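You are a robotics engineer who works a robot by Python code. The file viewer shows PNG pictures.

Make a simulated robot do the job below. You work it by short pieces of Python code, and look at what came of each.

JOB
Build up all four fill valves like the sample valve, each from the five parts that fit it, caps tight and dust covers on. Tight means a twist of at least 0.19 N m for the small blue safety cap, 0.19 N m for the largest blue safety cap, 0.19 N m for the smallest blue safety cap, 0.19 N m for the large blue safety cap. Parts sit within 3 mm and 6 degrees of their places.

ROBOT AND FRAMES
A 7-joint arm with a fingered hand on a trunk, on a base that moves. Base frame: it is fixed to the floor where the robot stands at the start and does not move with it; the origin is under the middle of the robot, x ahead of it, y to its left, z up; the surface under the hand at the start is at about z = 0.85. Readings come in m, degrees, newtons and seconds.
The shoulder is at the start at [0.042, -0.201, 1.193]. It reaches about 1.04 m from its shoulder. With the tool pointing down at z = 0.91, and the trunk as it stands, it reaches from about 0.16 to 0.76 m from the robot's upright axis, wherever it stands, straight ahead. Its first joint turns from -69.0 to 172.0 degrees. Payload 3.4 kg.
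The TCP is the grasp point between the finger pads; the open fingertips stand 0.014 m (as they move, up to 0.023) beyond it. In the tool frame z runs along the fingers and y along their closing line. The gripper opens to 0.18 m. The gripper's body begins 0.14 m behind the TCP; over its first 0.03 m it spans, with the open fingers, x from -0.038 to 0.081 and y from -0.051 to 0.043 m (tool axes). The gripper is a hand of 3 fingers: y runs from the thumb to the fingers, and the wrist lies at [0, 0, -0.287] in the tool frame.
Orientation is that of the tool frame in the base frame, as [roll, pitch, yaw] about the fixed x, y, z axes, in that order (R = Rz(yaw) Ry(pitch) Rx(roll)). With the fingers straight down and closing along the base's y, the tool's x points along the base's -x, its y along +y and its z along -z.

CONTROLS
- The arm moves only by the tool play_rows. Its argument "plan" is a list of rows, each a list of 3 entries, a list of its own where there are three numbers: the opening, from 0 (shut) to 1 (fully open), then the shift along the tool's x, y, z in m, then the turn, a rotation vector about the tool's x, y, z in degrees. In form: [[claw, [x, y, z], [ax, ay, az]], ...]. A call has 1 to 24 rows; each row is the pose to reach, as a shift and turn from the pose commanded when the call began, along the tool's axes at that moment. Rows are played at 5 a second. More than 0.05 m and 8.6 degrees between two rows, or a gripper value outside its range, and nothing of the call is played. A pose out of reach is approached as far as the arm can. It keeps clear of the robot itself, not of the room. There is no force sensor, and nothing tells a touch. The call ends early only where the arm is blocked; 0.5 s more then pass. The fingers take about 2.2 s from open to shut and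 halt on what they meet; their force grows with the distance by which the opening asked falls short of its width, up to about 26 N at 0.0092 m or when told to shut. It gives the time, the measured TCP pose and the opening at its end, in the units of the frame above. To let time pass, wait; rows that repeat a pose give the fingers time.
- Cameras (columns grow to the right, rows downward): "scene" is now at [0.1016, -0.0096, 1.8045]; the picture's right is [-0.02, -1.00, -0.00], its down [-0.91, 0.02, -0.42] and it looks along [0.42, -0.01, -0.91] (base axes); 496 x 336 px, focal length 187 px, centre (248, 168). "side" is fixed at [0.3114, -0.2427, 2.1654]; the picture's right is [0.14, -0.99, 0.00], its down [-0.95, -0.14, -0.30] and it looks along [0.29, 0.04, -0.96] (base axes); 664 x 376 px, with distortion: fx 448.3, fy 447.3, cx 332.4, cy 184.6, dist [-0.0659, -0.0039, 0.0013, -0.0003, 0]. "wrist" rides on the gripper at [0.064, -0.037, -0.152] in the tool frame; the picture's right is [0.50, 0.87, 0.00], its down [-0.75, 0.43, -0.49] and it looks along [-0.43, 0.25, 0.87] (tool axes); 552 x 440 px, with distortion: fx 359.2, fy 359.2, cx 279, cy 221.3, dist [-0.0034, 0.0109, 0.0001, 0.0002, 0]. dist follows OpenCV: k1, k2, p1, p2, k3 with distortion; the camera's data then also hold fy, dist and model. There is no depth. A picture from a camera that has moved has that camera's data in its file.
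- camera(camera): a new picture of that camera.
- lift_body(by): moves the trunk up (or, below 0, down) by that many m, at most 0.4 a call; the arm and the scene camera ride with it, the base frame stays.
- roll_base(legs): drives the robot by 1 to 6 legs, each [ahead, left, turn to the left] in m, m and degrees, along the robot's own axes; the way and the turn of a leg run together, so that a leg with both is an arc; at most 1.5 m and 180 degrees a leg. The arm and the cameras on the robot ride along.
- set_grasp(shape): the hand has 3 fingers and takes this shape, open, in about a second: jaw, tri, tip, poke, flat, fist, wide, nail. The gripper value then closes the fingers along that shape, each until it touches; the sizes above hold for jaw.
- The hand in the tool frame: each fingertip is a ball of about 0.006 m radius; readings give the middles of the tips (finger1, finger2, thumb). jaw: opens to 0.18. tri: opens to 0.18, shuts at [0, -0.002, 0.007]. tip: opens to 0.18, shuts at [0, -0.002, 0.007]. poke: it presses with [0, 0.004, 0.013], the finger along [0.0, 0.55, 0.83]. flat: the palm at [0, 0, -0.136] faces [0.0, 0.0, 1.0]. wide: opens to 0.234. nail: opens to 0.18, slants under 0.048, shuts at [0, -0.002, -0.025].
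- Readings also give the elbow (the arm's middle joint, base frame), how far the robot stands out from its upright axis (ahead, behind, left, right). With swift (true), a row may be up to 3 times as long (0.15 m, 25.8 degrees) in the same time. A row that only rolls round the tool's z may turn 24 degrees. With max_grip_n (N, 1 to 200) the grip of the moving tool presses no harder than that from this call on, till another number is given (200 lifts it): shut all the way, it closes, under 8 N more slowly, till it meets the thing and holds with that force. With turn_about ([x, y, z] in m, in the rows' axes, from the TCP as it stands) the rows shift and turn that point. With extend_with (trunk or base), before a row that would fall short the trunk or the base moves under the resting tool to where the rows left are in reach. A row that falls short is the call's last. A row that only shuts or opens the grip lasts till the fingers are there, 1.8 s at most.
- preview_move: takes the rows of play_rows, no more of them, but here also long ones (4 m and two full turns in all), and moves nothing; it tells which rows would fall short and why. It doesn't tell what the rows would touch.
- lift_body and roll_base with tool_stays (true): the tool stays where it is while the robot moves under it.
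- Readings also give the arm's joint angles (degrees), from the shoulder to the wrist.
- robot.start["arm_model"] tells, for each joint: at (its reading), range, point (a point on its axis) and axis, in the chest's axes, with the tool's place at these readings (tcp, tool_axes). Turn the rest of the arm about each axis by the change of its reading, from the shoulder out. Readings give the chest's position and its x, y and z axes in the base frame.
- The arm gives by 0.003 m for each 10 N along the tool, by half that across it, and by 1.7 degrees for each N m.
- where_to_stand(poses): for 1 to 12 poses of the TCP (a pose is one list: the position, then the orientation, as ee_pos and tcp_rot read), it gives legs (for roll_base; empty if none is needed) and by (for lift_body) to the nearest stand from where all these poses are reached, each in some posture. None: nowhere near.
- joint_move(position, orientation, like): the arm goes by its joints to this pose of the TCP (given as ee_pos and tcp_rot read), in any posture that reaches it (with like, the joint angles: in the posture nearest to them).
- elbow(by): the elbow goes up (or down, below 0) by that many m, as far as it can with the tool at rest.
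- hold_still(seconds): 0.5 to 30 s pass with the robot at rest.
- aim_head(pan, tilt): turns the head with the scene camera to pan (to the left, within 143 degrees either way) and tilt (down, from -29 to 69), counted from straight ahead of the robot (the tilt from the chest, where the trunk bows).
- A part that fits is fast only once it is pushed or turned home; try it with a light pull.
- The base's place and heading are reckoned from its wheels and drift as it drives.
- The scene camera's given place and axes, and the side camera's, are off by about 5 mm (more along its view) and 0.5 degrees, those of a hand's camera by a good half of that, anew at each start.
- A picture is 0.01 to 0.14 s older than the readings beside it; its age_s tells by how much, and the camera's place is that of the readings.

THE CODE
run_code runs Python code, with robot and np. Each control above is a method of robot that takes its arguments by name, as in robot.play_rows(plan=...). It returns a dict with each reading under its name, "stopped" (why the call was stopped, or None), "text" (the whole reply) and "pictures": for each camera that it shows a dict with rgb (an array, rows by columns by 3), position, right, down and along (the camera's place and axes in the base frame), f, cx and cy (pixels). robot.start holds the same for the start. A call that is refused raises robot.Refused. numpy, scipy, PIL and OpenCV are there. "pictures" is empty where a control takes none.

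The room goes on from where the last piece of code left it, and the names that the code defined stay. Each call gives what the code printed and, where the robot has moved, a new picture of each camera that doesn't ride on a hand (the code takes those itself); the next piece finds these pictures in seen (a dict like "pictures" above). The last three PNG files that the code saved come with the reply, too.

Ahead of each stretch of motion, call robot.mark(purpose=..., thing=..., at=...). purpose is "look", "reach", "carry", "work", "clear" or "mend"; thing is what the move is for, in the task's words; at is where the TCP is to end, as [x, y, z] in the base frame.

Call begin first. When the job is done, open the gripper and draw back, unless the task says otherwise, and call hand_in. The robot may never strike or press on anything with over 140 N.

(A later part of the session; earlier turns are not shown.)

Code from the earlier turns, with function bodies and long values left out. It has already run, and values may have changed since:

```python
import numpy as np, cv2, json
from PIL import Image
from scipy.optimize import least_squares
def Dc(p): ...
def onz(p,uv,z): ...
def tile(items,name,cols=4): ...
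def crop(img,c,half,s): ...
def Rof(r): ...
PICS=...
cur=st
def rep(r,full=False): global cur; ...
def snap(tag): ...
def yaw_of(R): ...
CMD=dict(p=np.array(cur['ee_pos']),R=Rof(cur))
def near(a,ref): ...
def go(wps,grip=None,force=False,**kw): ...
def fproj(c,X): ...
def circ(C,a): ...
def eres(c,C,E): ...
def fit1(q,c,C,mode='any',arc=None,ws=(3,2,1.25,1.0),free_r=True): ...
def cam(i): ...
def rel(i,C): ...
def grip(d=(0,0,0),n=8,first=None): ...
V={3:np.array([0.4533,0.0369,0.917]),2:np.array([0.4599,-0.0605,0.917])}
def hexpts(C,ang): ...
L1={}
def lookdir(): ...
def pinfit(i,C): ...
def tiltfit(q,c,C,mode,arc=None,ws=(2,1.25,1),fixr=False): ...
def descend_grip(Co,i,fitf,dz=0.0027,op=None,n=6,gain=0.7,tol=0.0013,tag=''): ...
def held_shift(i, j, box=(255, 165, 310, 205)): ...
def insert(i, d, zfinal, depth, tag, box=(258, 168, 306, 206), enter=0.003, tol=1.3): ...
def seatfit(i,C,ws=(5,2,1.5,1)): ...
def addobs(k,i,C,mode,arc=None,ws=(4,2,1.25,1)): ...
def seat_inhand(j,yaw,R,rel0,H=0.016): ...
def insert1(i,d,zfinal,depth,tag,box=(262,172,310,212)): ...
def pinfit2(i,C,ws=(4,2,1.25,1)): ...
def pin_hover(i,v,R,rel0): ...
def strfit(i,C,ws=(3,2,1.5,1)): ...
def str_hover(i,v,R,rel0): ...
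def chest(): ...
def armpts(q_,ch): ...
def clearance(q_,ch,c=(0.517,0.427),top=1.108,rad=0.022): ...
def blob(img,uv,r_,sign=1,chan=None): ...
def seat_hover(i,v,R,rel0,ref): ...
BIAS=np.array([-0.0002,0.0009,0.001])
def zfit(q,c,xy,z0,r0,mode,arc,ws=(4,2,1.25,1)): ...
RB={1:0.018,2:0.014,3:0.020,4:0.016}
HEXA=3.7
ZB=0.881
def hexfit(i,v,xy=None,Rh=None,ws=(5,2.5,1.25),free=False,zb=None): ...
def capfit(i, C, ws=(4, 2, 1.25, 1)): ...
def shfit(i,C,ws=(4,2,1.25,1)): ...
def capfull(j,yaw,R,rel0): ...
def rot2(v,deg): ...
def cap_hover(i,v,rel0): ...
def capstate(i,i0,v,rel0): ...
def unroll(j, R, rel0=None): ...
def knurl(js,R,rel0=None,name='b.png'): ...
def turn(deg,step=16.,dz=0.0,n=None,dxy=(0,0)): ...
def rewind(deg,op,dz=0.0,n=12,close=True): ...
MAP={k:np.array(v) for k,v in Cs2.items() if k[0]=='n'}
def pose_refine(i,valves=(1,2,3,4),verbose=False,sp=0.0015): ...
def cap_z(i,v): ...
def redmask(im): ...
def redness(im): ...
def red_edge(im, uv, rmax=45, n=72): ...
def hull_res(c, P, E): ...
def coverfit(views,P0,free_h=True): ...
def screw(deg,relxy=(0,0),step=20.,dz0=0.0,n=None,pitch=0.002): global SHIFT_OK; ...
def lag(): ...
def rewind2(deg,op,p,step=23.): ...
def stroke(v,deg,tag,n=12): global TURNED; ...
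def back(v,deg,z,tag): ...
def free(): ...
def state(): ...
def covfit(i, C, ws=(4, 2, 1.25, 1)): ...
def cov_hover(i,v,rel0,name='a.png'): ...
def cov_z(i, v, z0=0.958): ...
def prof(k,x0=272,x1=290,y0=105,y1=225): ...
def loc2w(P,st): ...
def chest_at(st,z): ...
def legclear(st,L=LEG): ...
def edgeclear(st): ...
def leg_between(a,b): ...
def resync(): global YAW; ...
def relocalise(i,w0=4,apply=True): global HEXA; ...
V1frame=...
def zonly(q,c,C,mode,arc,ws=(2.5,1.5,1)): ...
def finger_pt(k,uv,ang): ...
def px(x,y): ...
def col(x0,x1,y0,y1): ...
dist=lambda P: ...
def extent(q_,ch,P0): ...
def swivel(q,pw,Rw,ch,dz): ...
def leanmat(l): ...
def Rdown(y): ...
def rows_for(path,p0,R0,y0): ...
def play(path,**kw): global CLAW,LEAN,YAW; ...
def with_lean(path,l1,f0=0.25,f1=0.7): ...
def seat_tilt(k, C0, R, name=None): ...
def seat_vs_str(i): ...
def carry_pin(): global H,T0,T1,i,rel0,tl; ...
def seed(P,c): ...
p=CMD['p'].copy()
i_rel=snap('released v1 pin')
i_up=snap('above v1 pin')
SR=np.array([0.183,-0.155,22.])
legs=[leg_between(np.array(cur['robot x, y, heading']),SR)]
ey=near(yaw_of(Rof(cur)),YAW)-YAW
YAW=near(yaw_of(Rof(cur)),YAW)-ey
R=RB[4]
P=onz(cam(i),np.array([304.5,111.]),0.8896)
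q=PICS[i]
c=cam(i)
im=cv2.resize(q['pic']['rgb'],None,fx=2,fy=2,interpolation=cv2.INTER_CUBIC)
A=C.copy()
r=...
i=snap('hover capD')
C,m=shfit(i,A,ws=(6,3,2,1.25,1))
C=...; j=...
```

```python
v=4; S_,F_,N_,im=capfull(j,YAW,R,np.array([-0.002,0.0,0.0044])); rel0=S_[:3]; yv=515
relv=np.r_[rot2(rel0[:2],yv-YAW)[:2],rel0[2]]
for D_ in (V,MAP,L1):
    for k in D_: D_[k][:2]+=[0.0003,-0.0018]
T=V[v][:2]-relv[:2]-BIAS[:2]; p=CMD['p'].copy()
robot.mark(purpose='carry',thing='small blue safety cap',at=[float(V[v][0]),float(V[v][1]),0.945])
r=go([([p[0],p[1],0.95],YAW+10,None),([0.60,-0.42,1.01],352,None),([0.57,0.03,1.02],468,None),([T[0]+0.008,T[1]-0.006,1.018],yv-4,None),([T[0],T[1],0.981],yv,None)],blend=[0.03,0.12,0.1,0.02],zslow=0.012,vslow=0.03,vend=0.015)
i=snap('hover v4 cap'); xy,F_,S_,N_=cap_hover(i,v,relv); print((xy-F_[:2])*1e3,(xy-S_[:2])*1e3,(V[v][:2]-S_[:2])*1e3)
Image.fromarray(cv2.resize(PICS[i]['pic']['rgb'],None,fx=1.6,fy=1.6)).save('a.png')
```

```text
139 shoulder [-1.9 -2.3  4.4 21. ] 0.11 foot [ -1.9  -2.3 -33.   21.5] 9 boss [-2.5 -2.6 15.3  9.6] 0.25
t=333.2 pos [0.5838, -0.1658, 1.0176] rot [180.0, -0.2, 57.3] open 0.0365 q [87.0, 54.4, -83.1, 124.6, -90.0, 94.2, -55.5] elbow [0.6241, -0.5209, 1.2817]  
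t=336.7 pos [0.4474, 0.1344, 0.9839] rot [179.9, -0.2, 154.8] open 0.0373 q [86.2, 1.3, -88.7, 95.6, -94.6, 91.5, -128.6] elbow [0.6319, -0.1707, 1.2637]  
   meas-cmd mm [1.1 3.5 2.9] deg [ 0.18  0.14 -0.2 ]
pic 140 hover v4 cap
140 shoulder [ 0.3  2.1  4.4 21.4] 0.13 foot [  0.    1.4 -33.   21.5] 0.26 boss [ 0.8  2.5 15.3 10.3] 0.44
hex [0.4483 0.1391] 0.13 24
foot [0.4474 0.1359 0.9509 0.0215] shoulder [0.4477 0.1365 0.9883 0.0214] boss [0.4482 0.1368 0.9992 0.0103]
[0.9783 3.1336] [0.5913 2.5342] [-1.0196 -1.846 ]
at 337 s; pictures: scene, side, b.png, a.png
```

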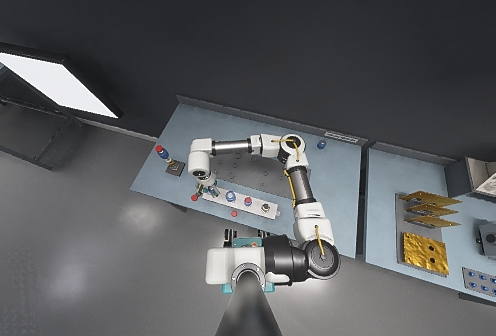

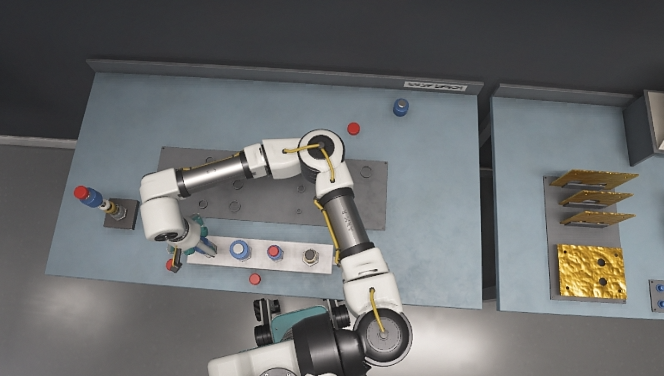

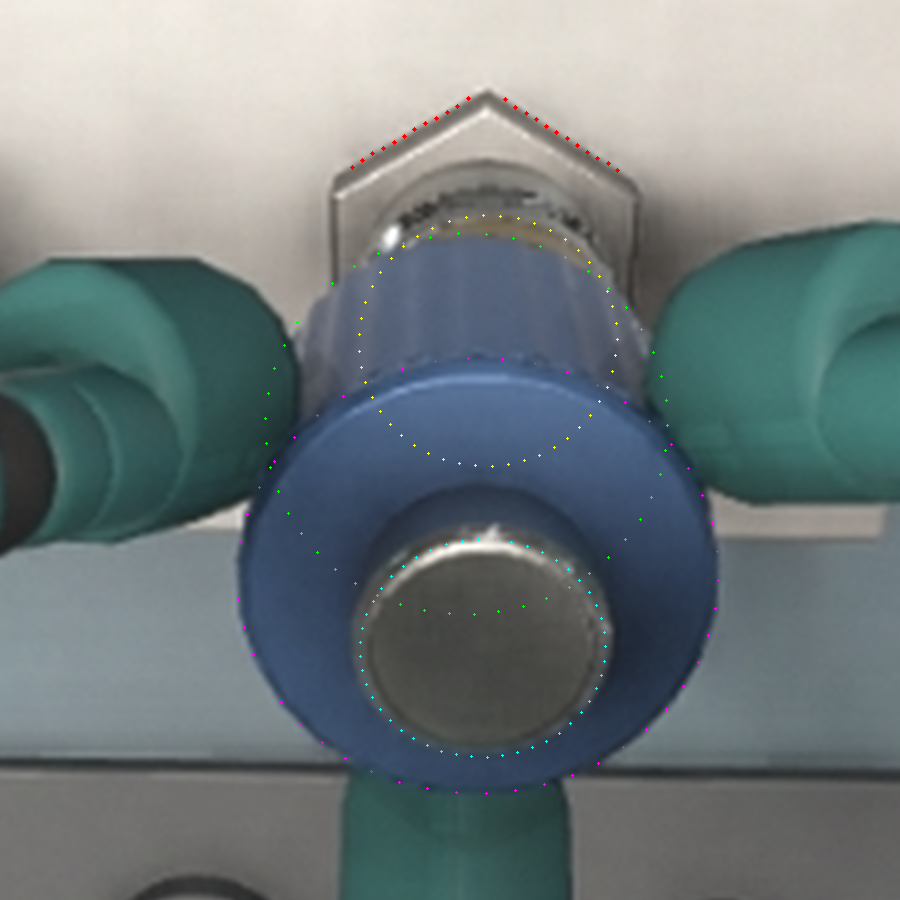

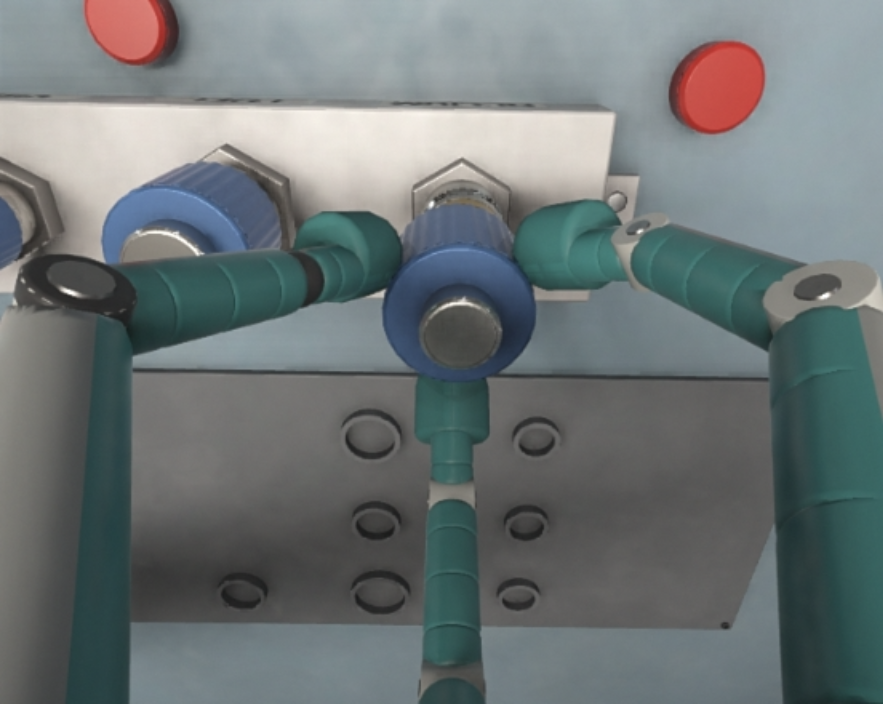

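```python
relocalise(i,w0=6); print(V)
ih=i; p=CMD['p'][:2]+[0.0008,0.0027]; zoff=0.0018
r=go([([p[0],p[1],0.971],None,None),([p[0],p[1],0.9455+0.0008-0.0028-zoff+0.0005],None,None)],v=0.04,vend=0.012,blend=0.004)
i=snap('on v4 cap'); im=capstate(i,ih,v,relv); print(cap_z(i,v))
tile([crop(PICS[k]['pic']['rgb'],(281,175),75,4) for k in (ih,i)],'a.png',2)
```

```text
n1 72 0.19 [1.6 4.4]
n3 72 0.15 [1.9 3.7]
n4 72 0.2 [2.4 3.6]
n5 72 0.16 [2.1 3.4]
n6 72 0.15 [2.4 3.8]
n7 72 0.21 [2.3 3.3]
n8 0 9 [0. 0.]
n9 0 9 [0. 0.]
h 3 21 0.09 [-0.1  0.7]
h 4 24 0.14 [1.6 4.4]
drift [ 1.11  4.24 -0.18] res [0.4 0.1 0.1 0.1 0.2 0.3 0.1 0.2 0.2 0.2 0.1 0.5 5.5 2.8 0.  0.3 0.1]
{3: array([0.4552, 0.0415, 0.9168]), 2: array([ 0.462 , -0.0561,  0.9168]), 4: array([0.4486, 0.1391, 0.9168]), 1: array([ 0.4695, -0.1538,  0.9168])}
t=338.4 pos [0.4481, 0.1352, 0.9464] rot [179.8, -0.2, 154.6] open 0.0373 q [83.5, 1.2, -91.5, 94.7, -97.6, 88.8, -129.1] elbow [0.6293, -0.1732, 1.245]  
   meas-cmd mm [1.  1.6 4.2] deg [ 0.27  0.1  -0.4 ]
pic 141 on v4 cap
141 shoulder [ 0.7  2.3  4.4 21.5] 0.17 foot [  0.6   0.6 -33.   21.5] 0.22 boss [ 0.9  2.6 15.3 10.3] 0.31
  shift [0.25 0.25] 0.85 hex [0.4486 0.1376] 0.12 24 foot z 0.9134 tips [[0.0219, 0.0132, 0.0071], [-0.0203, 0.0131, 0.0077], [-0.0008, -0.0233, 0.0066]]
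141 ['n1', 'n3', 'n4', 'n5', 'n6', 'n7', 'h3', 'h4'] d [ 0.2  1.6 -0.7] sd z 0.41 cost 3.6 cam-ee z -0.2
0.9508607095490863
at 338 s; pictures: scene, side, a.png
```

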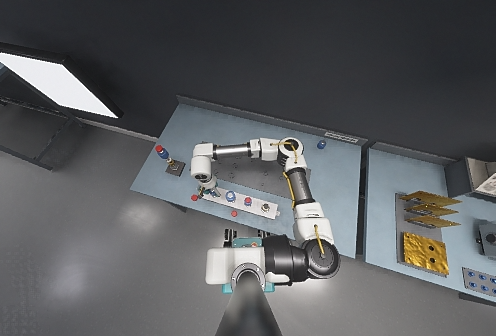

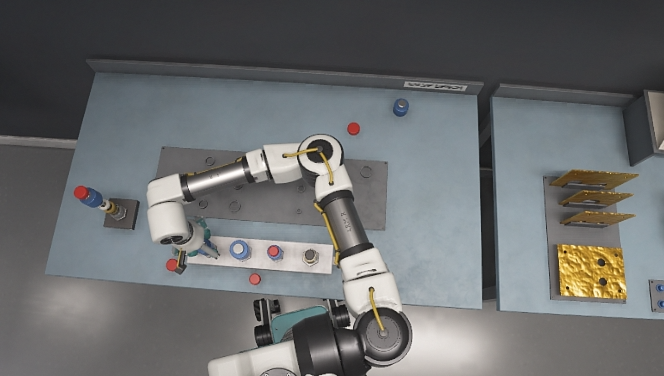

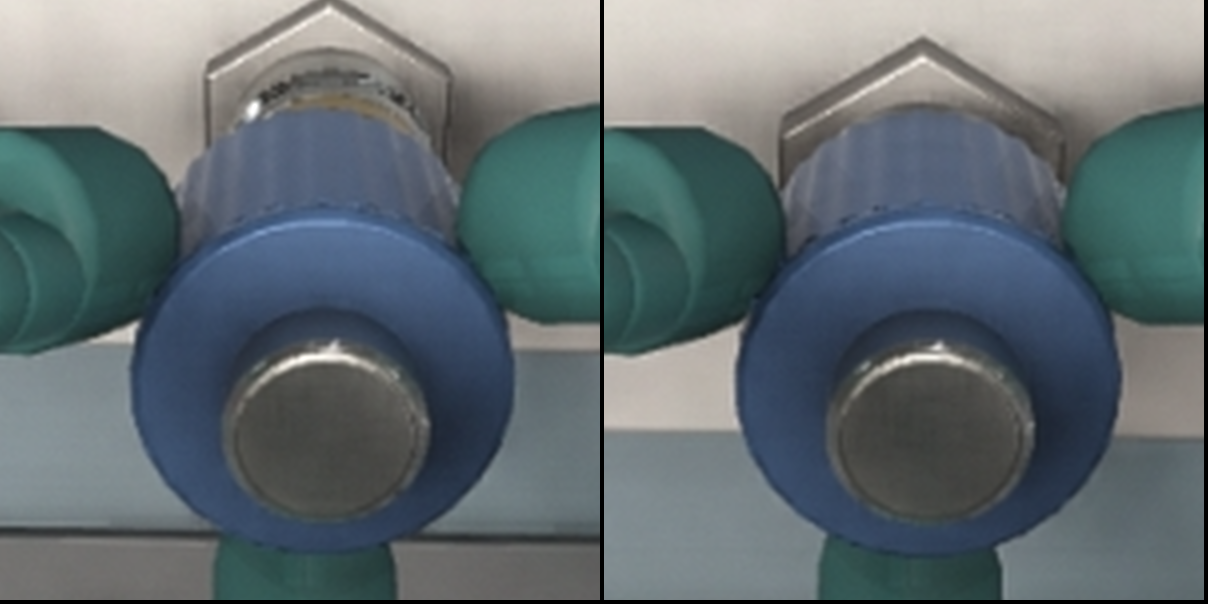

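```python
robot.mark(purpose='work',thing='small blue safety cap',at=[float(V[4][0]),float(V[4][1]),0.94])
rx=np.array([0.0006,0.0021]); TURNED=0; AX=CMD['p'][:2]+rx; ZOFF=0.002
def free2():
    t=np.array(cur['fingertips']); a=np.degrees(np.arctan2(t[:,1],t[:,0]))-[30,150,-90]; print('   finger lag',a.round(1),'lag',lag())
    return lag()<0.45 and a.min()>-9
r=screw(126,rx,dz0=-0.0013); TURNED+=126; rx=rot2(rx,-126)[:2]
i1=snap('capD %d'%TURNED); print(cap_z(i1,4)); ks=[i,i1]
if free2():
    r=screw(164,rx); TURNED+=164; i2=snap('capD %d'%TURNED); z=cap_z(i2,4); print(z); ks.append(i2); free2()
tile([crop(PICS[k]['pic']['rgb'],(281,175),75,3.4) for k in ks],'a.png',3)
```

```text
t=340.8 pos [0.4467, 0.1375, 0.9448] rot [-179.7, 0.0, 29.0] open 0.0377 q [77.6, 0.7, -85.9, 93.9, -103.0, 94.7, -4.9] elbow [0.619, -0.1707, 1.2116]  
   meas-cmd mm [0.3 0.1 4.6] deg [ 0.26  0.15 -0.  ]
pic 142 capD 126
142 ['n1', 'h3'] d [ 0.5  1.  -2.4] sd z 0.53 cost 1.9 cam-ee z 0.1
0.9514743365511515
   finger lag [ 0.5  2.4 -2. ] lag -0.0
t=343.4 pos [0.4501, 0.1366, 0.9431] rot [-180.0, 0.1, -135.1] open 0.0374 q [71.2, 0.6, -79.3, 94.6, -109.3, 101.4, 157.1] elbow [0.6141, -0.1728, 1.1741]  
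   meas-cmd mm [0.6 2.2 3.8] deg [ 0.07 -0.07 -0.1 ]
pic 143 capD 290
143 ['n1', 'h4'] d [0.2 1.  1.2] sd z 0.58 cost 1.2 cam-ee z 1.1
0.9489960468518036
   finger lag [ 0.5 -1.2 -2. ] lag -0.1
at 343 s; pictures: scene, side, a.png
```

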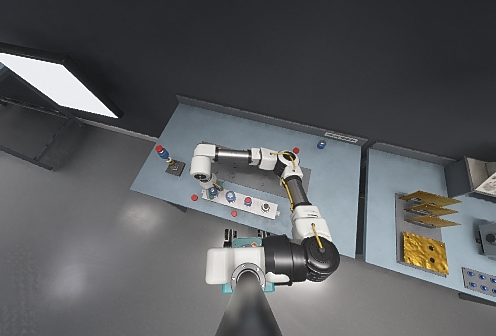

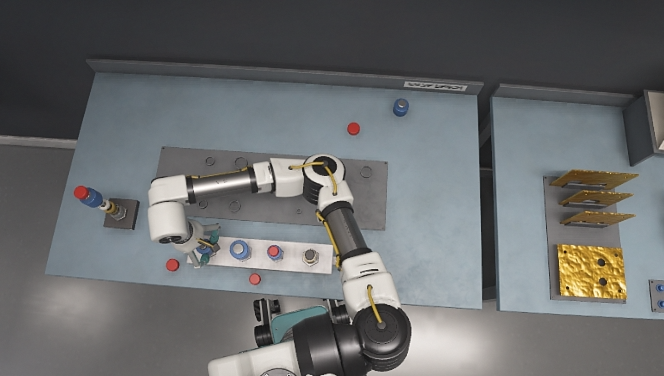

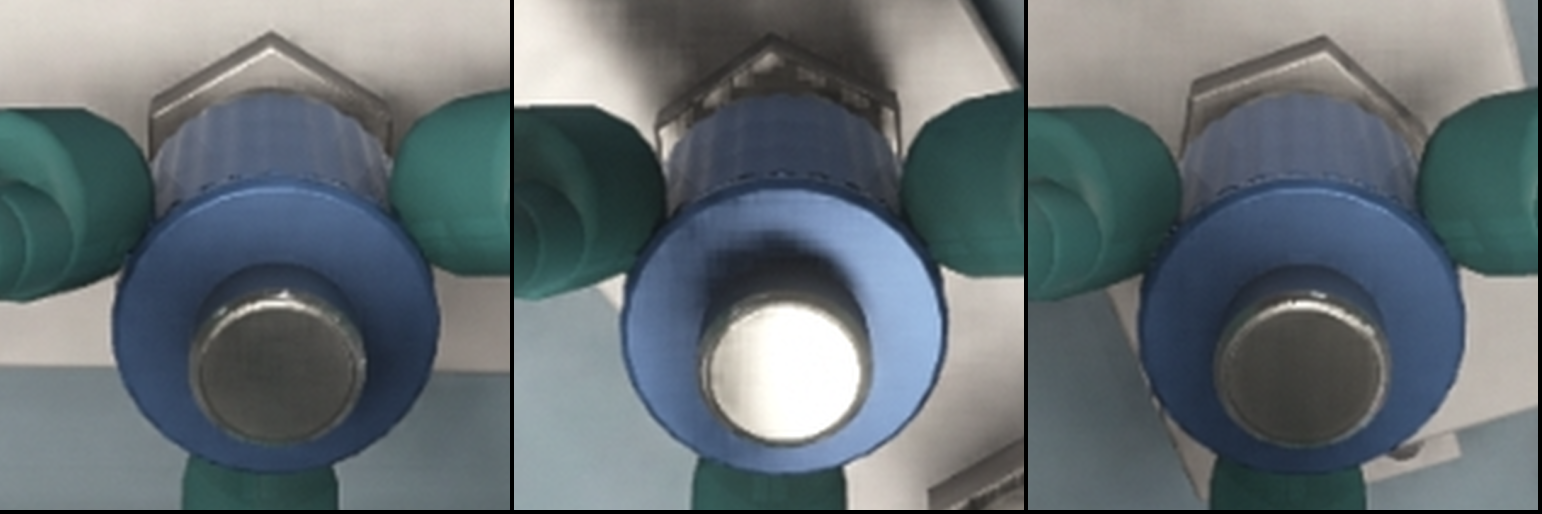

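```python
def back(v,deg,z,tag):
    rewind2(deg,2*RB[v]+0.023,[AX[0],AX[1],z-0.004-ZOFF])
    i=snap(tag+' rewound'); z2=cap_z(i,v); C,m=shfit(i,[*V[v][:2],z,RB[v]+0.0054]); e=rel(i,C); print(round(z2,4),C,round(m,2),e*1e3); return i,e
ib,e=back(4,326,0.949,'capD'); ks=[ib]
if np.linalg.norm(e[:2])<0.002:
    i1,z=stroke(4,326,'capD'); ks.append(i1); free2()
tile([crop(PICS[k]['pic']['rgb'],(281,175),75,4) for k in ks],'a.png',2)
```

```text
t=348.3 pos [0.4492, 0.1373, 0.9451] rot [179.9, -0.3, -169.3] open 0.0557 q [86.8, 0.8, -95.0, 93.9, -94.3, 85.2, -165.3] elbow [0.6288, -0.1708, 1.2644]  
   meas-cmd mm [1.5 1.6 2.1] deg [ 0.04  0.31 -0.3 ]
pic 144 capD rewound
144 ['n4', 'n6', 'h3', 'h4'] d [ 0.5  1.  -0.8] sd z 0.42 cost 0.6 cam-ee z -0.9
0.9493 [0.4485 0.1385 0.949  0.0215] 0.15 [-0.7123  1.1689  3.9   ]
t=349.5 pos [0.4493, 0.1373, 0.945] rot [179.8, -0.3, -169.2] open 0.0379 q [86.8, 0.8, -95.0, 93.9, -94.3, 85.2, -165.4] elbow [0.63, -0.1658, 1.2629]  
   meas-cmd mm [1.6 1.6 2. ] deg [ 0.14  0.33 -0.2 ]
t=353.7 pos [0.4492, 0.1392, 0.9417] rot [179.5, -0.1, -135.0] open 0.0381 q [71.9, 0.8, -79.8, 94.7, -108.4, 100.6, 157.3] elbow [0.6121, -0.1739, 1.1721]  
   meas-cmd mm [1.5 3.5 1.1] deg [ 0.28  0.42 -0.  ]
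pic 145 capD 616
145 ['n1', 'h4'] d [0.7 0.1 0.2] sd z 0.57 cost 2.5 cam-ee z 0.8
TURNED 616 z 0.9474 lag -0.0 [[0.0211, 0.0126, 0.0067], [-0.021, 0.0124, 0.0073], [0.0, -0.0237, 0.0069]]
   finger lag [ 0.8 -0.6  0. ] lag -0.0
at 354 s; pictures: scene, side, a.png
```

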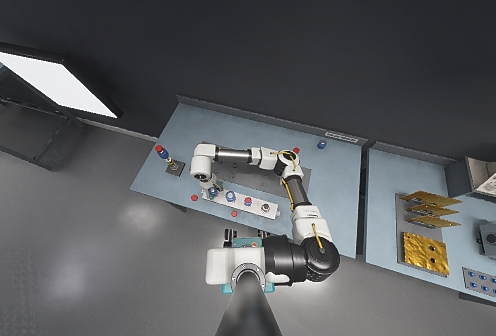

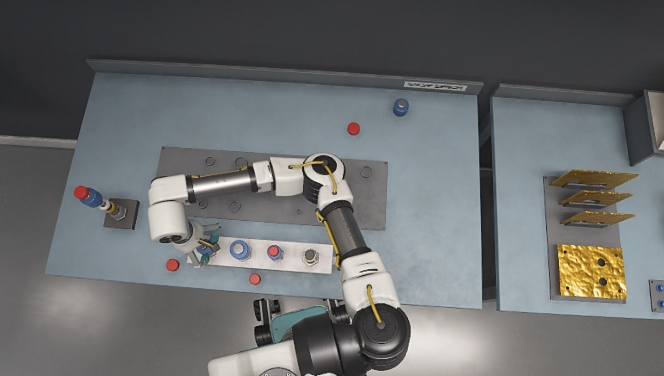

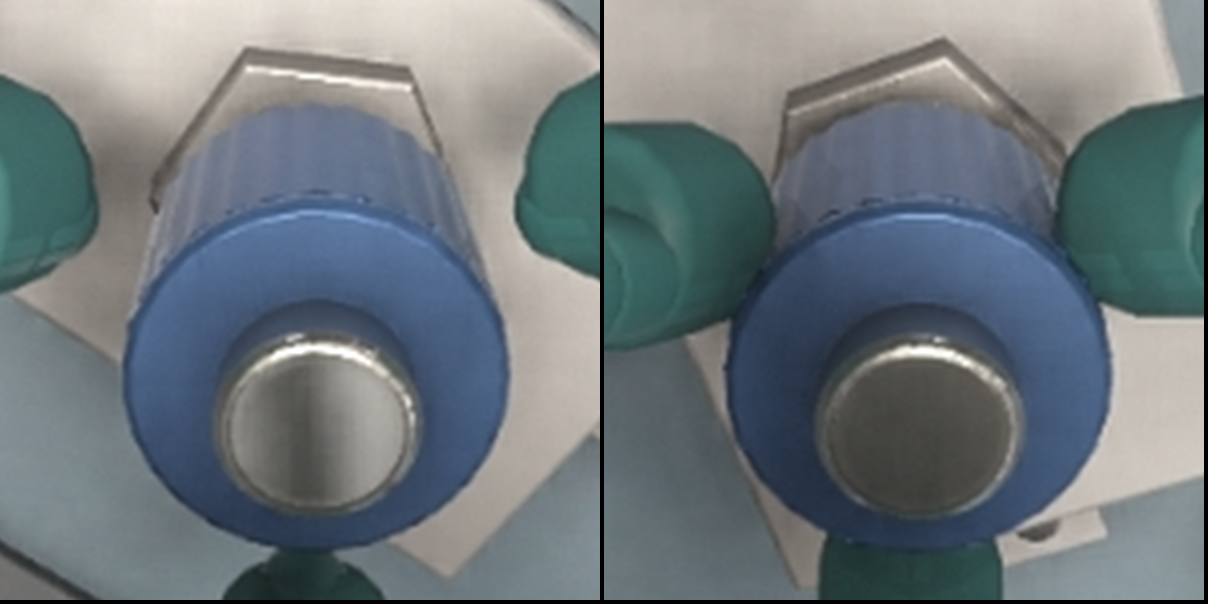

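```python
AX=AX+[-0.0004,0.0003]
ib,e=back(4,326,0.9472,'capD'); ks=[ib]
if np.linalg.norm(e[:2])<0.002:
    i1,z=stroke(4,326,'capD'); ks.append(i1)
    if free2(): ib,e=back(4,270,0.9453,'capD'); ks.append(ib)
tile([crop(PICS[k]['pic']['rgb'],(281,175),75,3.4) for k in ks],'a.png',3)
```

```text
t=358.6 pos [0.449, 0.1386, 0.9433] rot [-180.0, -0.2, -169.0] open 0.0542 q [87.1, 0.5, -95.4, 93.9, -94.1, 84.8, -165.3] elbow [0.6295, -0.1666, 1.2647]  
   meas-cmd mm [1.7 2.6 2.1] deg [-0.04  0.2   0.  ]
pic 146 capD rewound
146 ['n1', 'n3', 'n4', 'n6', 'h3', 'h4'] d [-0.9  0.6 -0.8] sd z 0.39 cost 3.5 cam-ee z -1.1
0.9475 [0.4498 0.1389 0.9472 0.0216] 0.17 [0.7762 0.2578 3.9   ]
t=359.7 pos [0.4491, 0.1386, 0.943] rot [-180.0, -0.2, -169.1] open 0.0382 q [87.1, 0.5, -95.5, 93.9, -94.1, 84.8, -165.3] elbow [0.624, -0.165, 1.266]  
   meas-cmd mm [1.8 2.6 1.8] deg [-0.04  0.2  -0.1 ]
t=363.9 pos [0.4473, 0.1375, 0.9405] rot [-180.0, -0.2, -135.0] open 0.0387 q [72.0, 0.4, -80.3, 94.3, -108.4, 100.5, 157.5] elbow [0.6141, -0.1719, 1.1756]  
   meas-cmd mm [-0.   1.5  1.7] deg [-0.14  0.14  0.  ]
pic 147 capD 942
147 ['n1', 'h4'] d [0.8 1.1 0.6] sd z 0.57 cost 2.1 cam-ee z -0.1
TURNED 942 z 0.9456 lag 0.0 [[0.0206, 0.011, 0.0074], [-0.0224, 0.0113, 0.0071], [-0.0003, -0.0249, 0.0062]]
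   finger lag [-1.9  3.2 -0.7] lag 0.0
t=368.2 pos [0.4487, 0.1375, 0.9396] rot [179.9, -0.2, 134.7] open 0.0549 q [85.9, 0.8, -94.6, 94.1, -95.5, 85.6, -109.2] elbow [0.627, -0.1686, 1.2604]  
   meas-cmd mm [1.4 1.5 0.3] deg [ 0.21  0.07 -0.3 ]
pic 148 capD rewound
148 ['n3', 'n4', 'n5', 'n6', 'n8', 'n9', 'h4'] d [0.6 1.4 0.9] sd z 0.43 cost 3.9 cam-ee z 0.8
0.9454 [0.4476 0.138  0.9453 0.0213] 0.14 [-1.1364  0.4684  5.7   ]
at 368 s; pictures: scene, side, a.png
```

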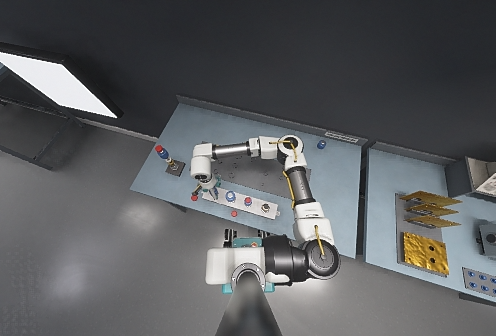

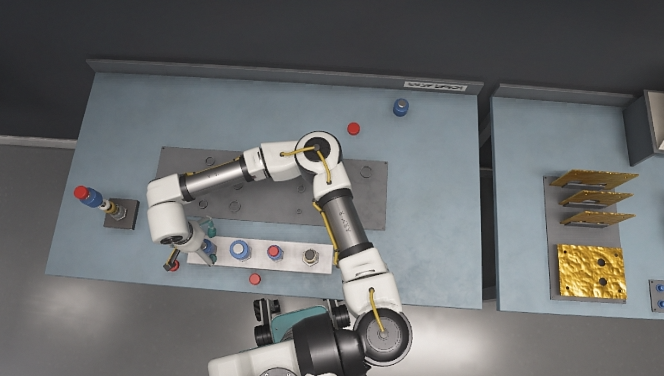

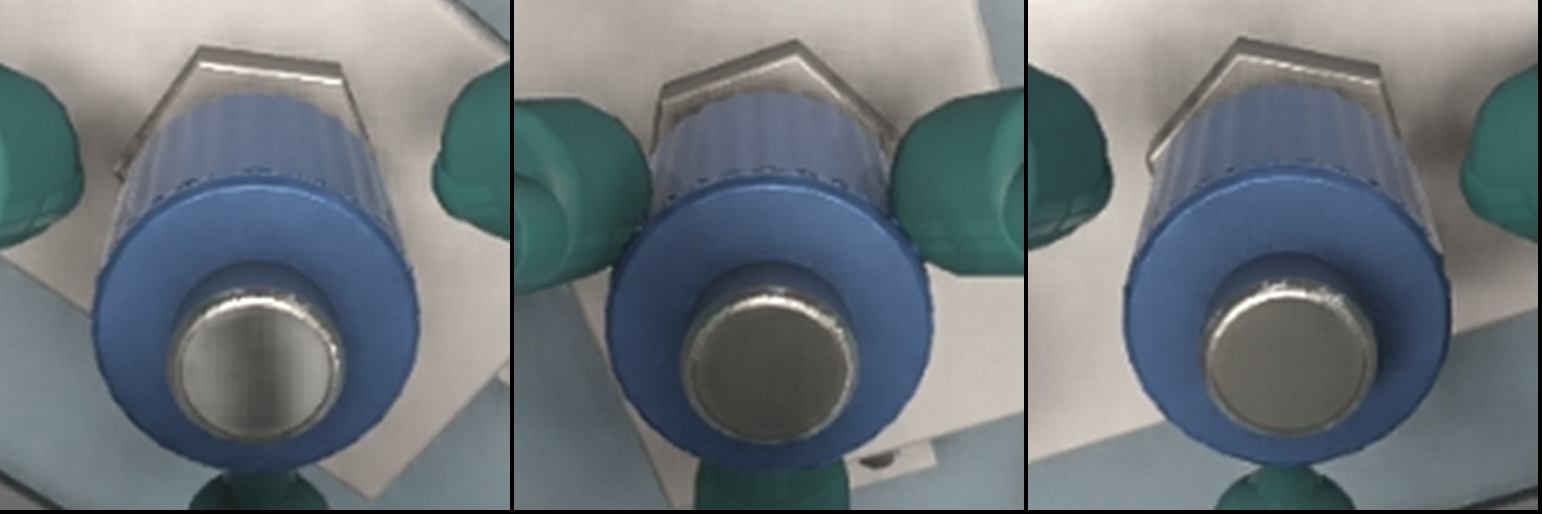

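```python
def tighten(v,tag,first):
    global TURNED
    grip(n=16); ks=[snap(tag+' last grip')]; d0=np.array(cur['ee_pos'])-CMD['p']
    def st():
        t=np.array(cur['fingertips']); a=np.degrees(np.arctan2(t[:,1],t[:,0]))-[30,150,-90]; d=(np.array(cur['ee_pos'])-CMD['p']-d0)*1e3
        print('   TURNED',TURNED,'lag',lag(),'finger lag',a.round(1),'off',d.round(1)); return lag(),a,d
    screw(first,dz0=-0.0004); TURNED+=first; ks.append(snap('%s %d'%(tag,TURNED))); l,a,d=st()
    while not(l>=0.6 and a.min()<-8) and a.min()>-22 and np.linalg.norm(d[:2])<5.5 and cur['joint angles'][6]<142:
        s=24 if a.min()>-9 else 12
        screw(s,step=12); TURNED+=s; ks.append(snap('%s %d'%(tag,TURNED))); l,a,d=st()
    tile([crop(PICS[k]['pic']['rgb'],(281,185),85,3) for k in ks[-6:]],'a.png',3); return l,a
l,a=tighten(4,'capD',140)
```

```text
t=369.7 pos [0.4482, 0.1374, 0.9393] rot [179.9, -0.2, 134.7] open 0.0378 q [85.9, 0.8, -94.6, 94.1, -95.5, 85.6, -109.1] elbow [0.627, -0.1686, 1.2604]  
   meas-cmd mm [0.9 1.4 0. ] deg [ 0.21  0.07 -0.3 ]
pic 149 capD last grip
t=371.9 pos [0.4468, 0.1373, 0.9377] rot [-179.8, 0.2, -4.9] open 0.0379 q [79.9, 1.1, -88.9, 94.2, -101.0, 91.4, 29.6] elbow [0.625, -0.1703, 1.2239]  
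   meas-cmd mm [-0.5  1.3 -0.4] deg [0.22 0.18 0.1 ]
pic 150 capD 1082
   TURNED 1082 lag 0.1 finger lag [-4.6 -7.2 -1. ] off [-1.4 -0.1 -0.4]
t=373.1 pos [0.4495, 0.1383, 0.9393] rot [-179.9, 0.2, -28.4] open 0.0374 q [78.8, 1.3, -87.8, 94.3, -102.0, 92.7, 52.8] elbow [0.6218, -0.1707, 1.2168]  
   meas-cmd mm [2.2 2.3 1.3] deg [0.18 0.13 0.6 ]
pic 151 capD 1106
   TURNED 1106 lag 0.6 finger lag [-14.9 -11.1  -1. ] off [1.3 0.9 1.3]
at 373 s; pictures: scene, side, a.png
```

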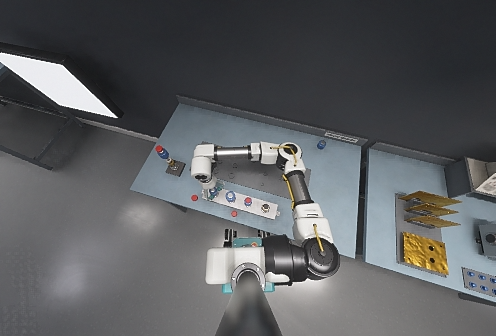

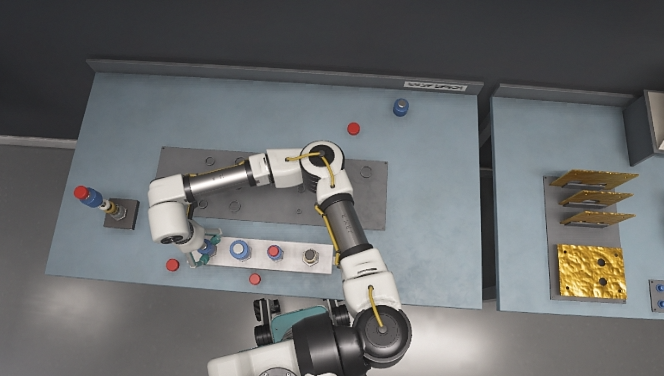

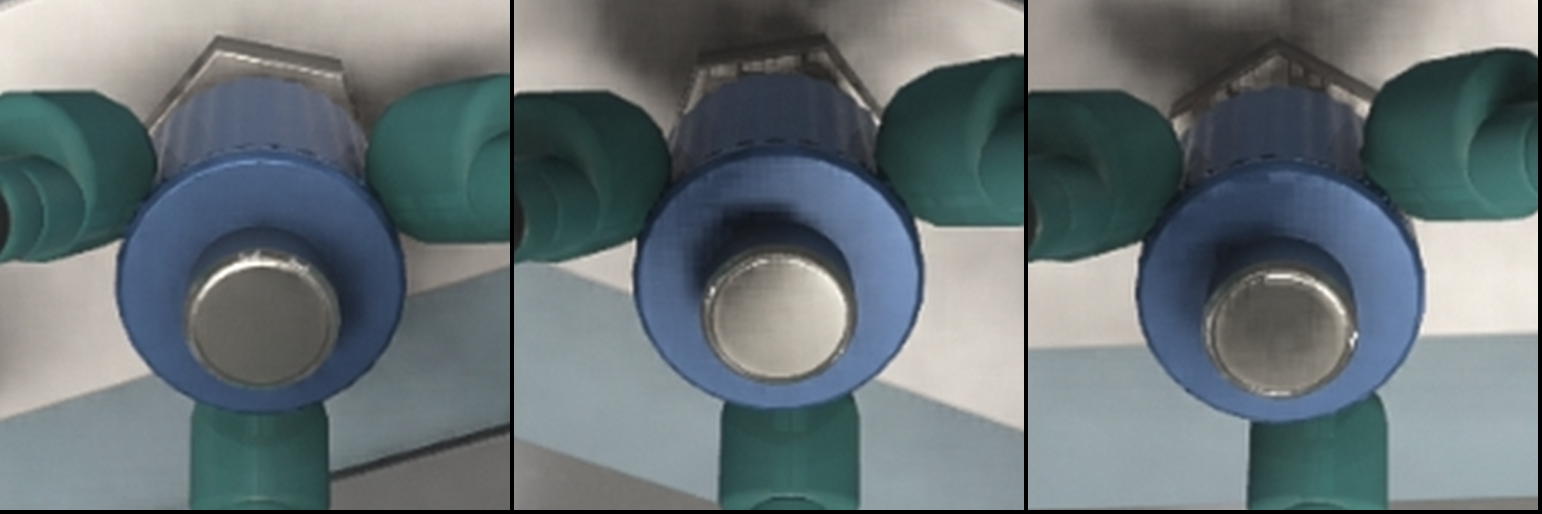

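```python
robot.mark(purpose='clear',thing='small blue safety cap',at=[float(V[4][0]),float(V[4][1]),0.99])
q0=np.array(cur['joint angles']); l0=lag()
r=play(np.array([np.r_[CMD['p'],YAW,0.055/0.18]])); print('spring back',l0-lag(),np.array(r['joint angles'])-q0)
i=snap('capD released'); print(cap_z(i,4),YAW)
print(L1['redB'],L1['redC'],L1['redA'],L1['capC'])
# the block's front top edge, from the corners found at the first stand, carried to this frame
def carry_frame(P):
    a0,a1=V1frame[0][1][:2],V1frame[0][4][:2]; b0,b1=V[1][:2],V[4][:2]
    th=np.degrees(np.arctan2(*(b1-b0)[::-1])-np.arctan2(*(a1-a0)[::-1])); return rot2(np.array(P)-(a0+a1)/2,th)[:2]+(b0+b1)/2
F0,F1=carry_frame((0.4275,-0.2235)),carry_frame((0.4006,0.1938)); dd=(F1-F0)/np.linalg.norm(F1-F0); NB=np.array([dd[1],-dd[0]]); print(F0,F1,NB,np.degrees(np.arctan2(NB[1],NB[0])))
print('redB to block',(F0-L1['redB'][:2])@NB,'redC',(F0-L1['redC'][:2])@NB,(L1['redC'][:2]-F1)@dd)
c=cam(140); E_=onz(c,np.array([[20,108.5],[300,110],[600,112]])/1.6,0.881); print('edge in pic 140',(E_[:,:2]-F0)@NB)
Cb,m=covfit(140,[*L1['redB'][:2],0.864,0.0158]); Cc,m2=covfit(140,[*L1['redC'][:2],0.864,0.0178]); print(Cb,m,Cc,m2)
Image.fromarray(cv2.resize(PICS[i]['pic']['rgb'],None,fx=1.6,fy=1.6)).save('a.png')
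```

```text
t=374.4 pos [0.4473, 0.1366, 0.9397] rot [-180.0, 0.4, -28.9] open 0.0566 q [78.7, 1.1, -87.8, 94.2, -101.9, 92.7, 53.5] elbow [0.6242, -0.1736, 1.217]  
   meas-cmd mm [-0.   0.6  1.7] deg [0.19 0.35 0.1 ]
spring back 0.5 [-0.1 -0.2  0.  -0.1  0.1  0.   0.7]
pic 152 capD released
152 ['h4'] d [ 0.   1.6 -0. ] sd z 1.43 cost 0.6 cam-ee z 0.8
0.9450999818526907 331.0
[ 0.3868 -0.0021  0.864 ] [0.3916 0.2452 0.864 ] [ 0.8955 -0.223   0.864 ] [ 0.9883 -0.3641  0.9005]
[ 0.4305 -0.2195] [0.4018 0.1977] [0.9976 0.0686] 3.9341690245465952
redB to block 0.0287017887168181 redC 0.0069287339880425925 0.04806601088833059
edge in pic 140 [0.003  0.0014 0.0002]
[ 0.3866 -0.0028  0.864   0.0156] 0.14839037819095557 [0.3906 0.2453 0.864  0.0178] 0.1284683447316149
at 374 s; pictures: scene, side, a.png
```

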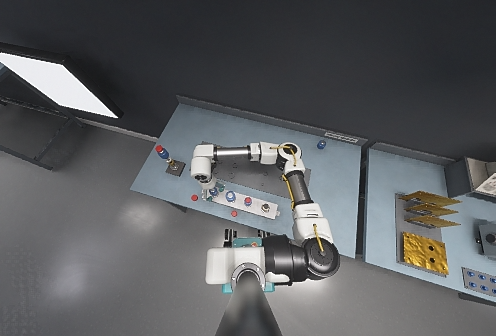

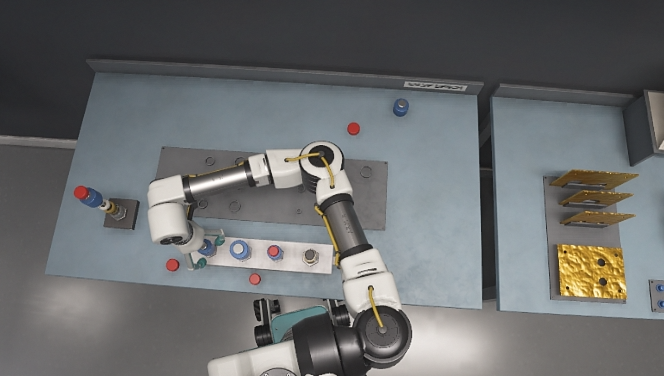

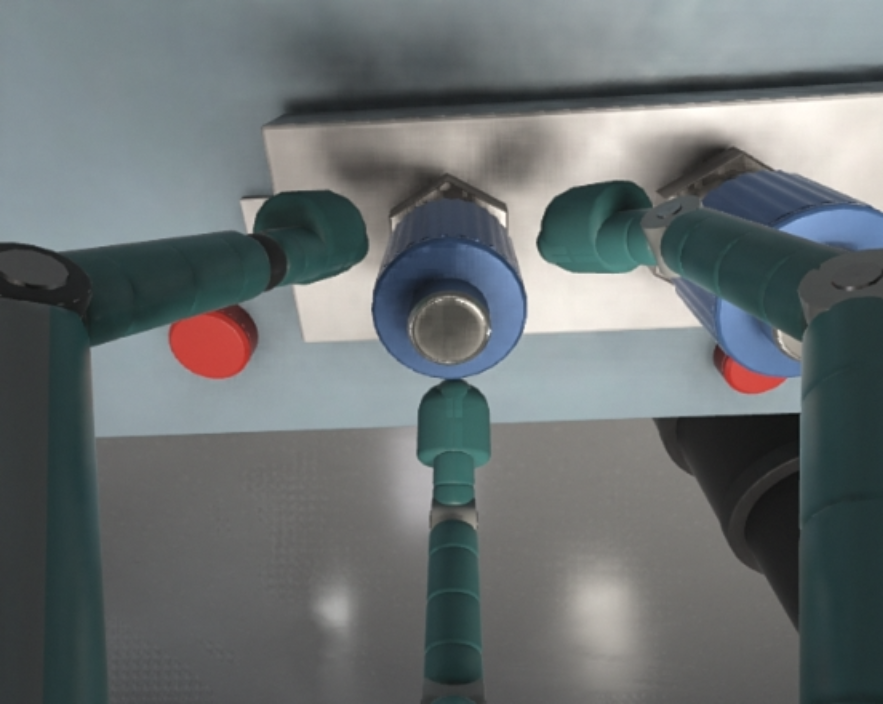

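```python
A=Cb[:2]-0.003*NB; B2=np.array([0.0008,0.0017]); p=CMD['p'].copy(); R=RB[4]
robot.mark(purpose='reach',thing='small red dust cover',at=[float(A[0]),float(A[1]),0.8675])
r=go([([p[0],p[1],0.995],None,None),([A[0]-B2[0]-0.003,A[1]-B2[1],0.99],333,0.045),([A[0]-B2[0],A[1]-B2[1],0.899],None,None)],blend=[0.028,0.035],zslow=0.015,vslow=0.035,vend=0.015)
i=snap('hover redB'); C,m=covfit(i,Cb,ws=(6,3,1.25,1)); print(C,m,rel(i,C)*1e3)
q=PICS[i]; c=cam(i); im=cv2.resize(q['pic']['rgb'],None,fx=2,fy=2,interpolation=cv2.INTER_CUBIC)
for u in np.vstack([fproj(c,circ(C,np.linspace(0,6.28,24))),fproj(c,np.array([np.r_[F0+dd*s,0.881] for s in np.arange(0.1,0.35,0.005)]))]): cv2.circle(im,tuple(((u+.5)*2-.5).round().astype(int)),1,(255,0,255),-1)
Image.fromarray(im).save('a.png')
```

```text
t=377.0 pos [0.3816, -0.0015, 0.8999] rot [-179.9, 0.0, -27.2] open 0.0447 q [73.4, 12.1, -93.1, 121.5, -108.2, 93.3, 68.3] elbow [0.6368, -0.2433, 1.1795]  
   meas-cmd mm [-1.2  3.2  0.9] deg [ 0.09 -0.05 -0.2 ]
pic 153 hover redB
[ 0.3852 -0.0027  0.864   0.0158] 0.12926913099759846 [  3.55    -1.1666 -35.9   ]
at 377 s; pictures: scene, side, a.png
```

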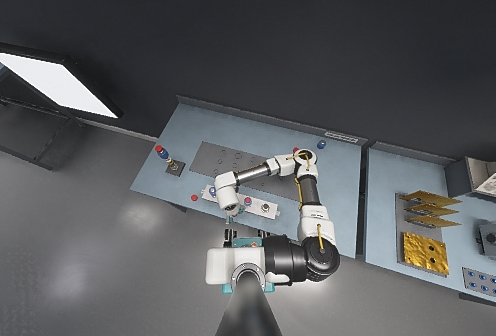

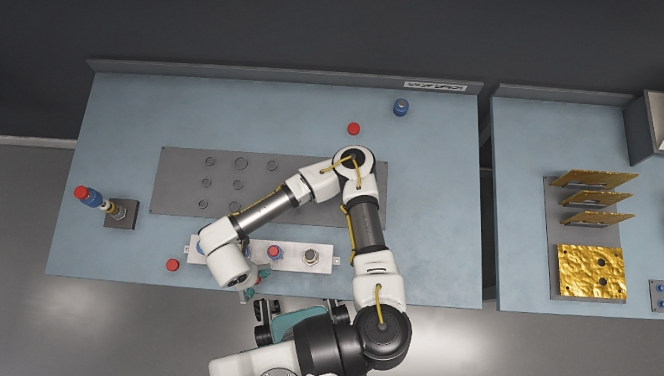

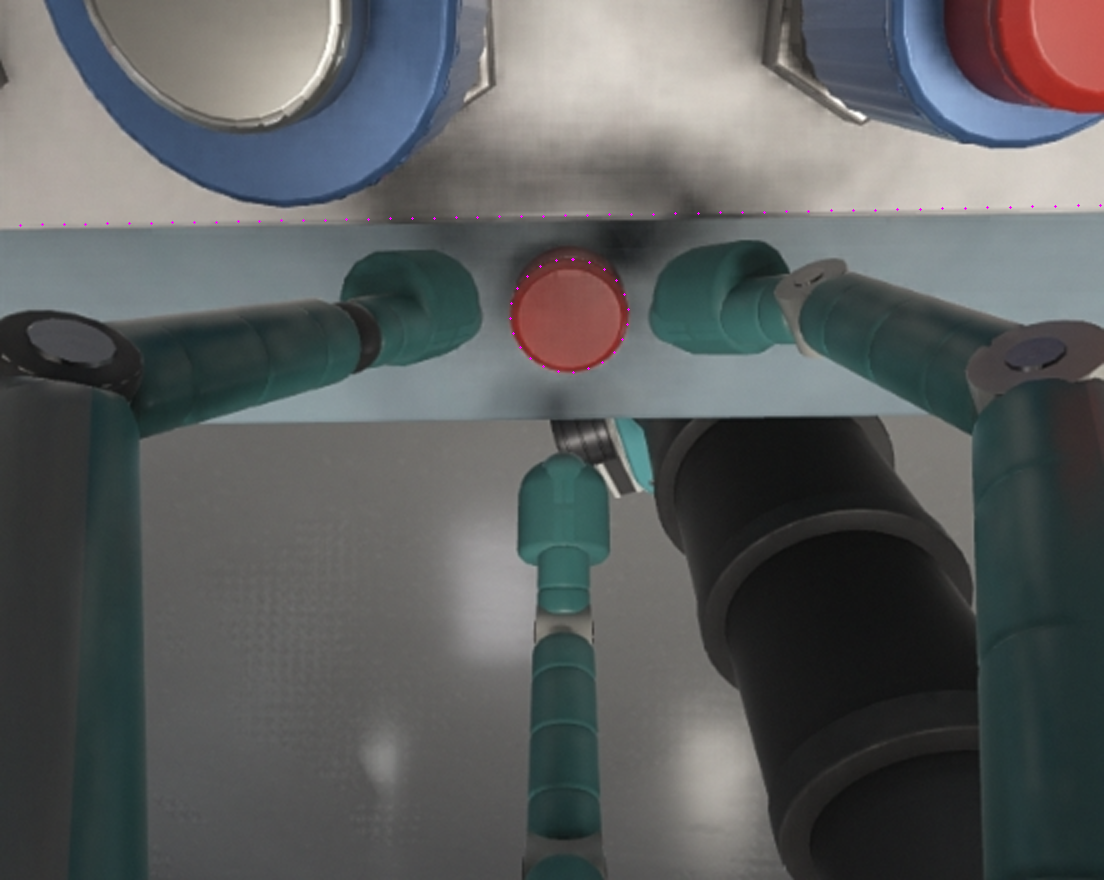

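```python
e=rel(i,C)[:2]-0.0065*NB; p=CMD['p'][:2]+0.8*e+[0.0003,0]; print(e*1e3)
r=go([([p[0],p[1],0.885],None,0.042),([p[0],p[1],0.8675-0.0008],None,None)],v=0.04,vend=0.012,blend=0.004)
j0=snap('at redB'); C,m=covfit(j0,C); print(C,m,rel(j0,C)*1e3,r['fingertips'])
Image.fromarray(crop(PICS[j0]['pic']['rgb'],(281,175),110,4)).save('a.png')
```

```text
[-2.9347 -1.6126]
t=378.5 pos [0.3804, -0.0043, 0.8682] rot [-179.9, 0.0, -27.2] open 0.0412 q [71.0, 12.5, -96.0, 120.2, -112.0, 91.2, 67.5] elbow [0.6321, -0.2486, 1.1617]  
   meas-cmd mm [-0.4  1.7  1.5] deg [ 0.09 -0.05 -0.2 ]
pic 154 at redB
[ 0.3857 -0.0042  0.864   0.0158] 0.1342127750187615 [ 5.3324  0.1468 -4.2   ] [[0.0232, 0.0131, 0.0078], [-0.0233, 0.0147, 0.0067], [-0.0002, -0.0269, 0.0065]]
at 378 s; pictures: scene, side, a.png
```

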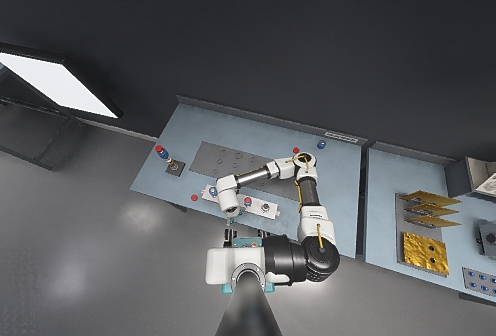

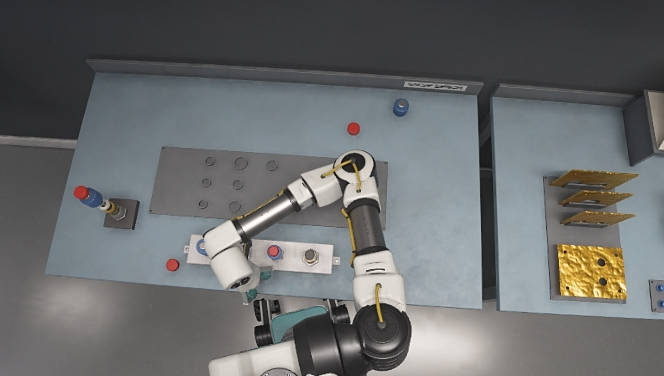

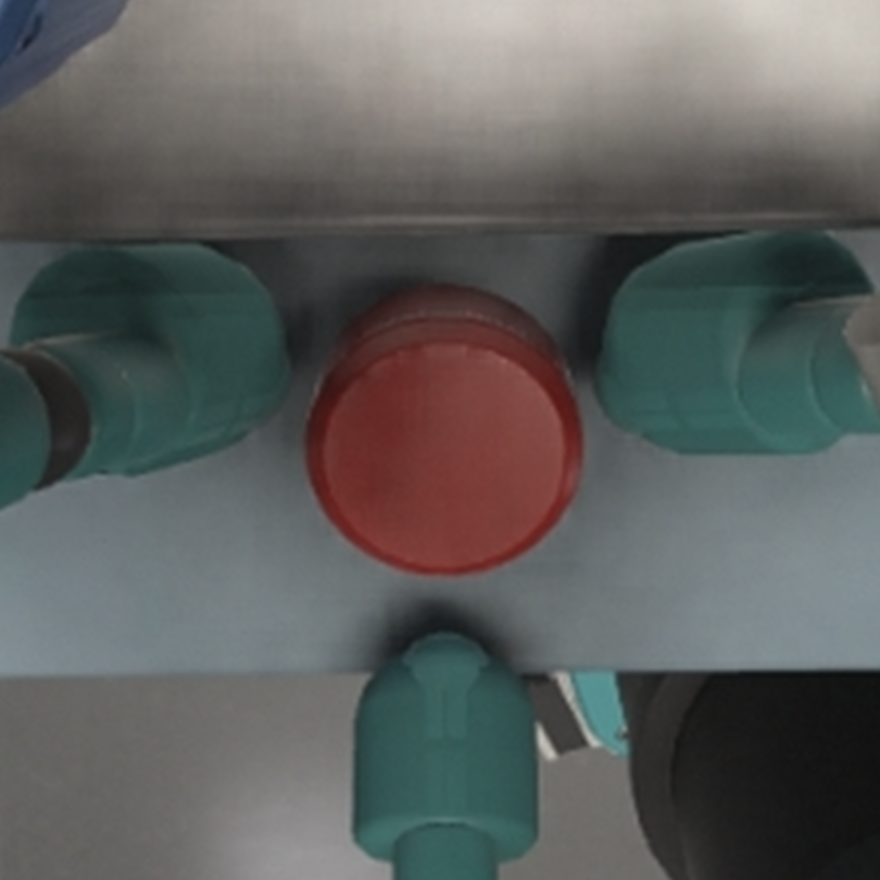

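```python
p=CMD['p'].copy(); NB3=np.r_[NB,0]
r=play(np.array([np.r_[p+0.0006*NB3-[0,0,0.0004],YAW,0.037/0.18],np.r_[p+0.0016*NB3-[0,0,0.0005],YAW,0.0]]),max_grip_n=12); print(r['fingertips'])
j=snap('grip redB'); C,m=covfit(j,C); print(C,m,rel(j,C)*1e3)
Image.fromarray(crop(PICS[j]['pic']['rgb'],(281,175),90,5)).save('a.png')
```

```text
t=379.9 pos [0.3815, -0.004, 0.8687] rot [-179.9, 0.0, -27.2] open 0.0302 q [71.1, 12.8, -95.9, 120.1, -112.0, 91.1, 67.2] elbow [0.6361, -0.2527, 1.1633]  
   meas-cmd mm [-0.9  1.9  2.5] deg [ 0.09 -0.05 -0.2 ]
[[0.0197, 0.0118, 0.0066], [-0.0128, 0.007, 0.0071], [0.0004, -0.0236, 0.0071]]
pic 155 grip redB
[ 0.3864 -0.0042  0.864   0.0159] 0.15146320104516398 [ 4.9063 -0.1533 -4.7   ]
at 380 s; pictures: scene, side, a.png
```

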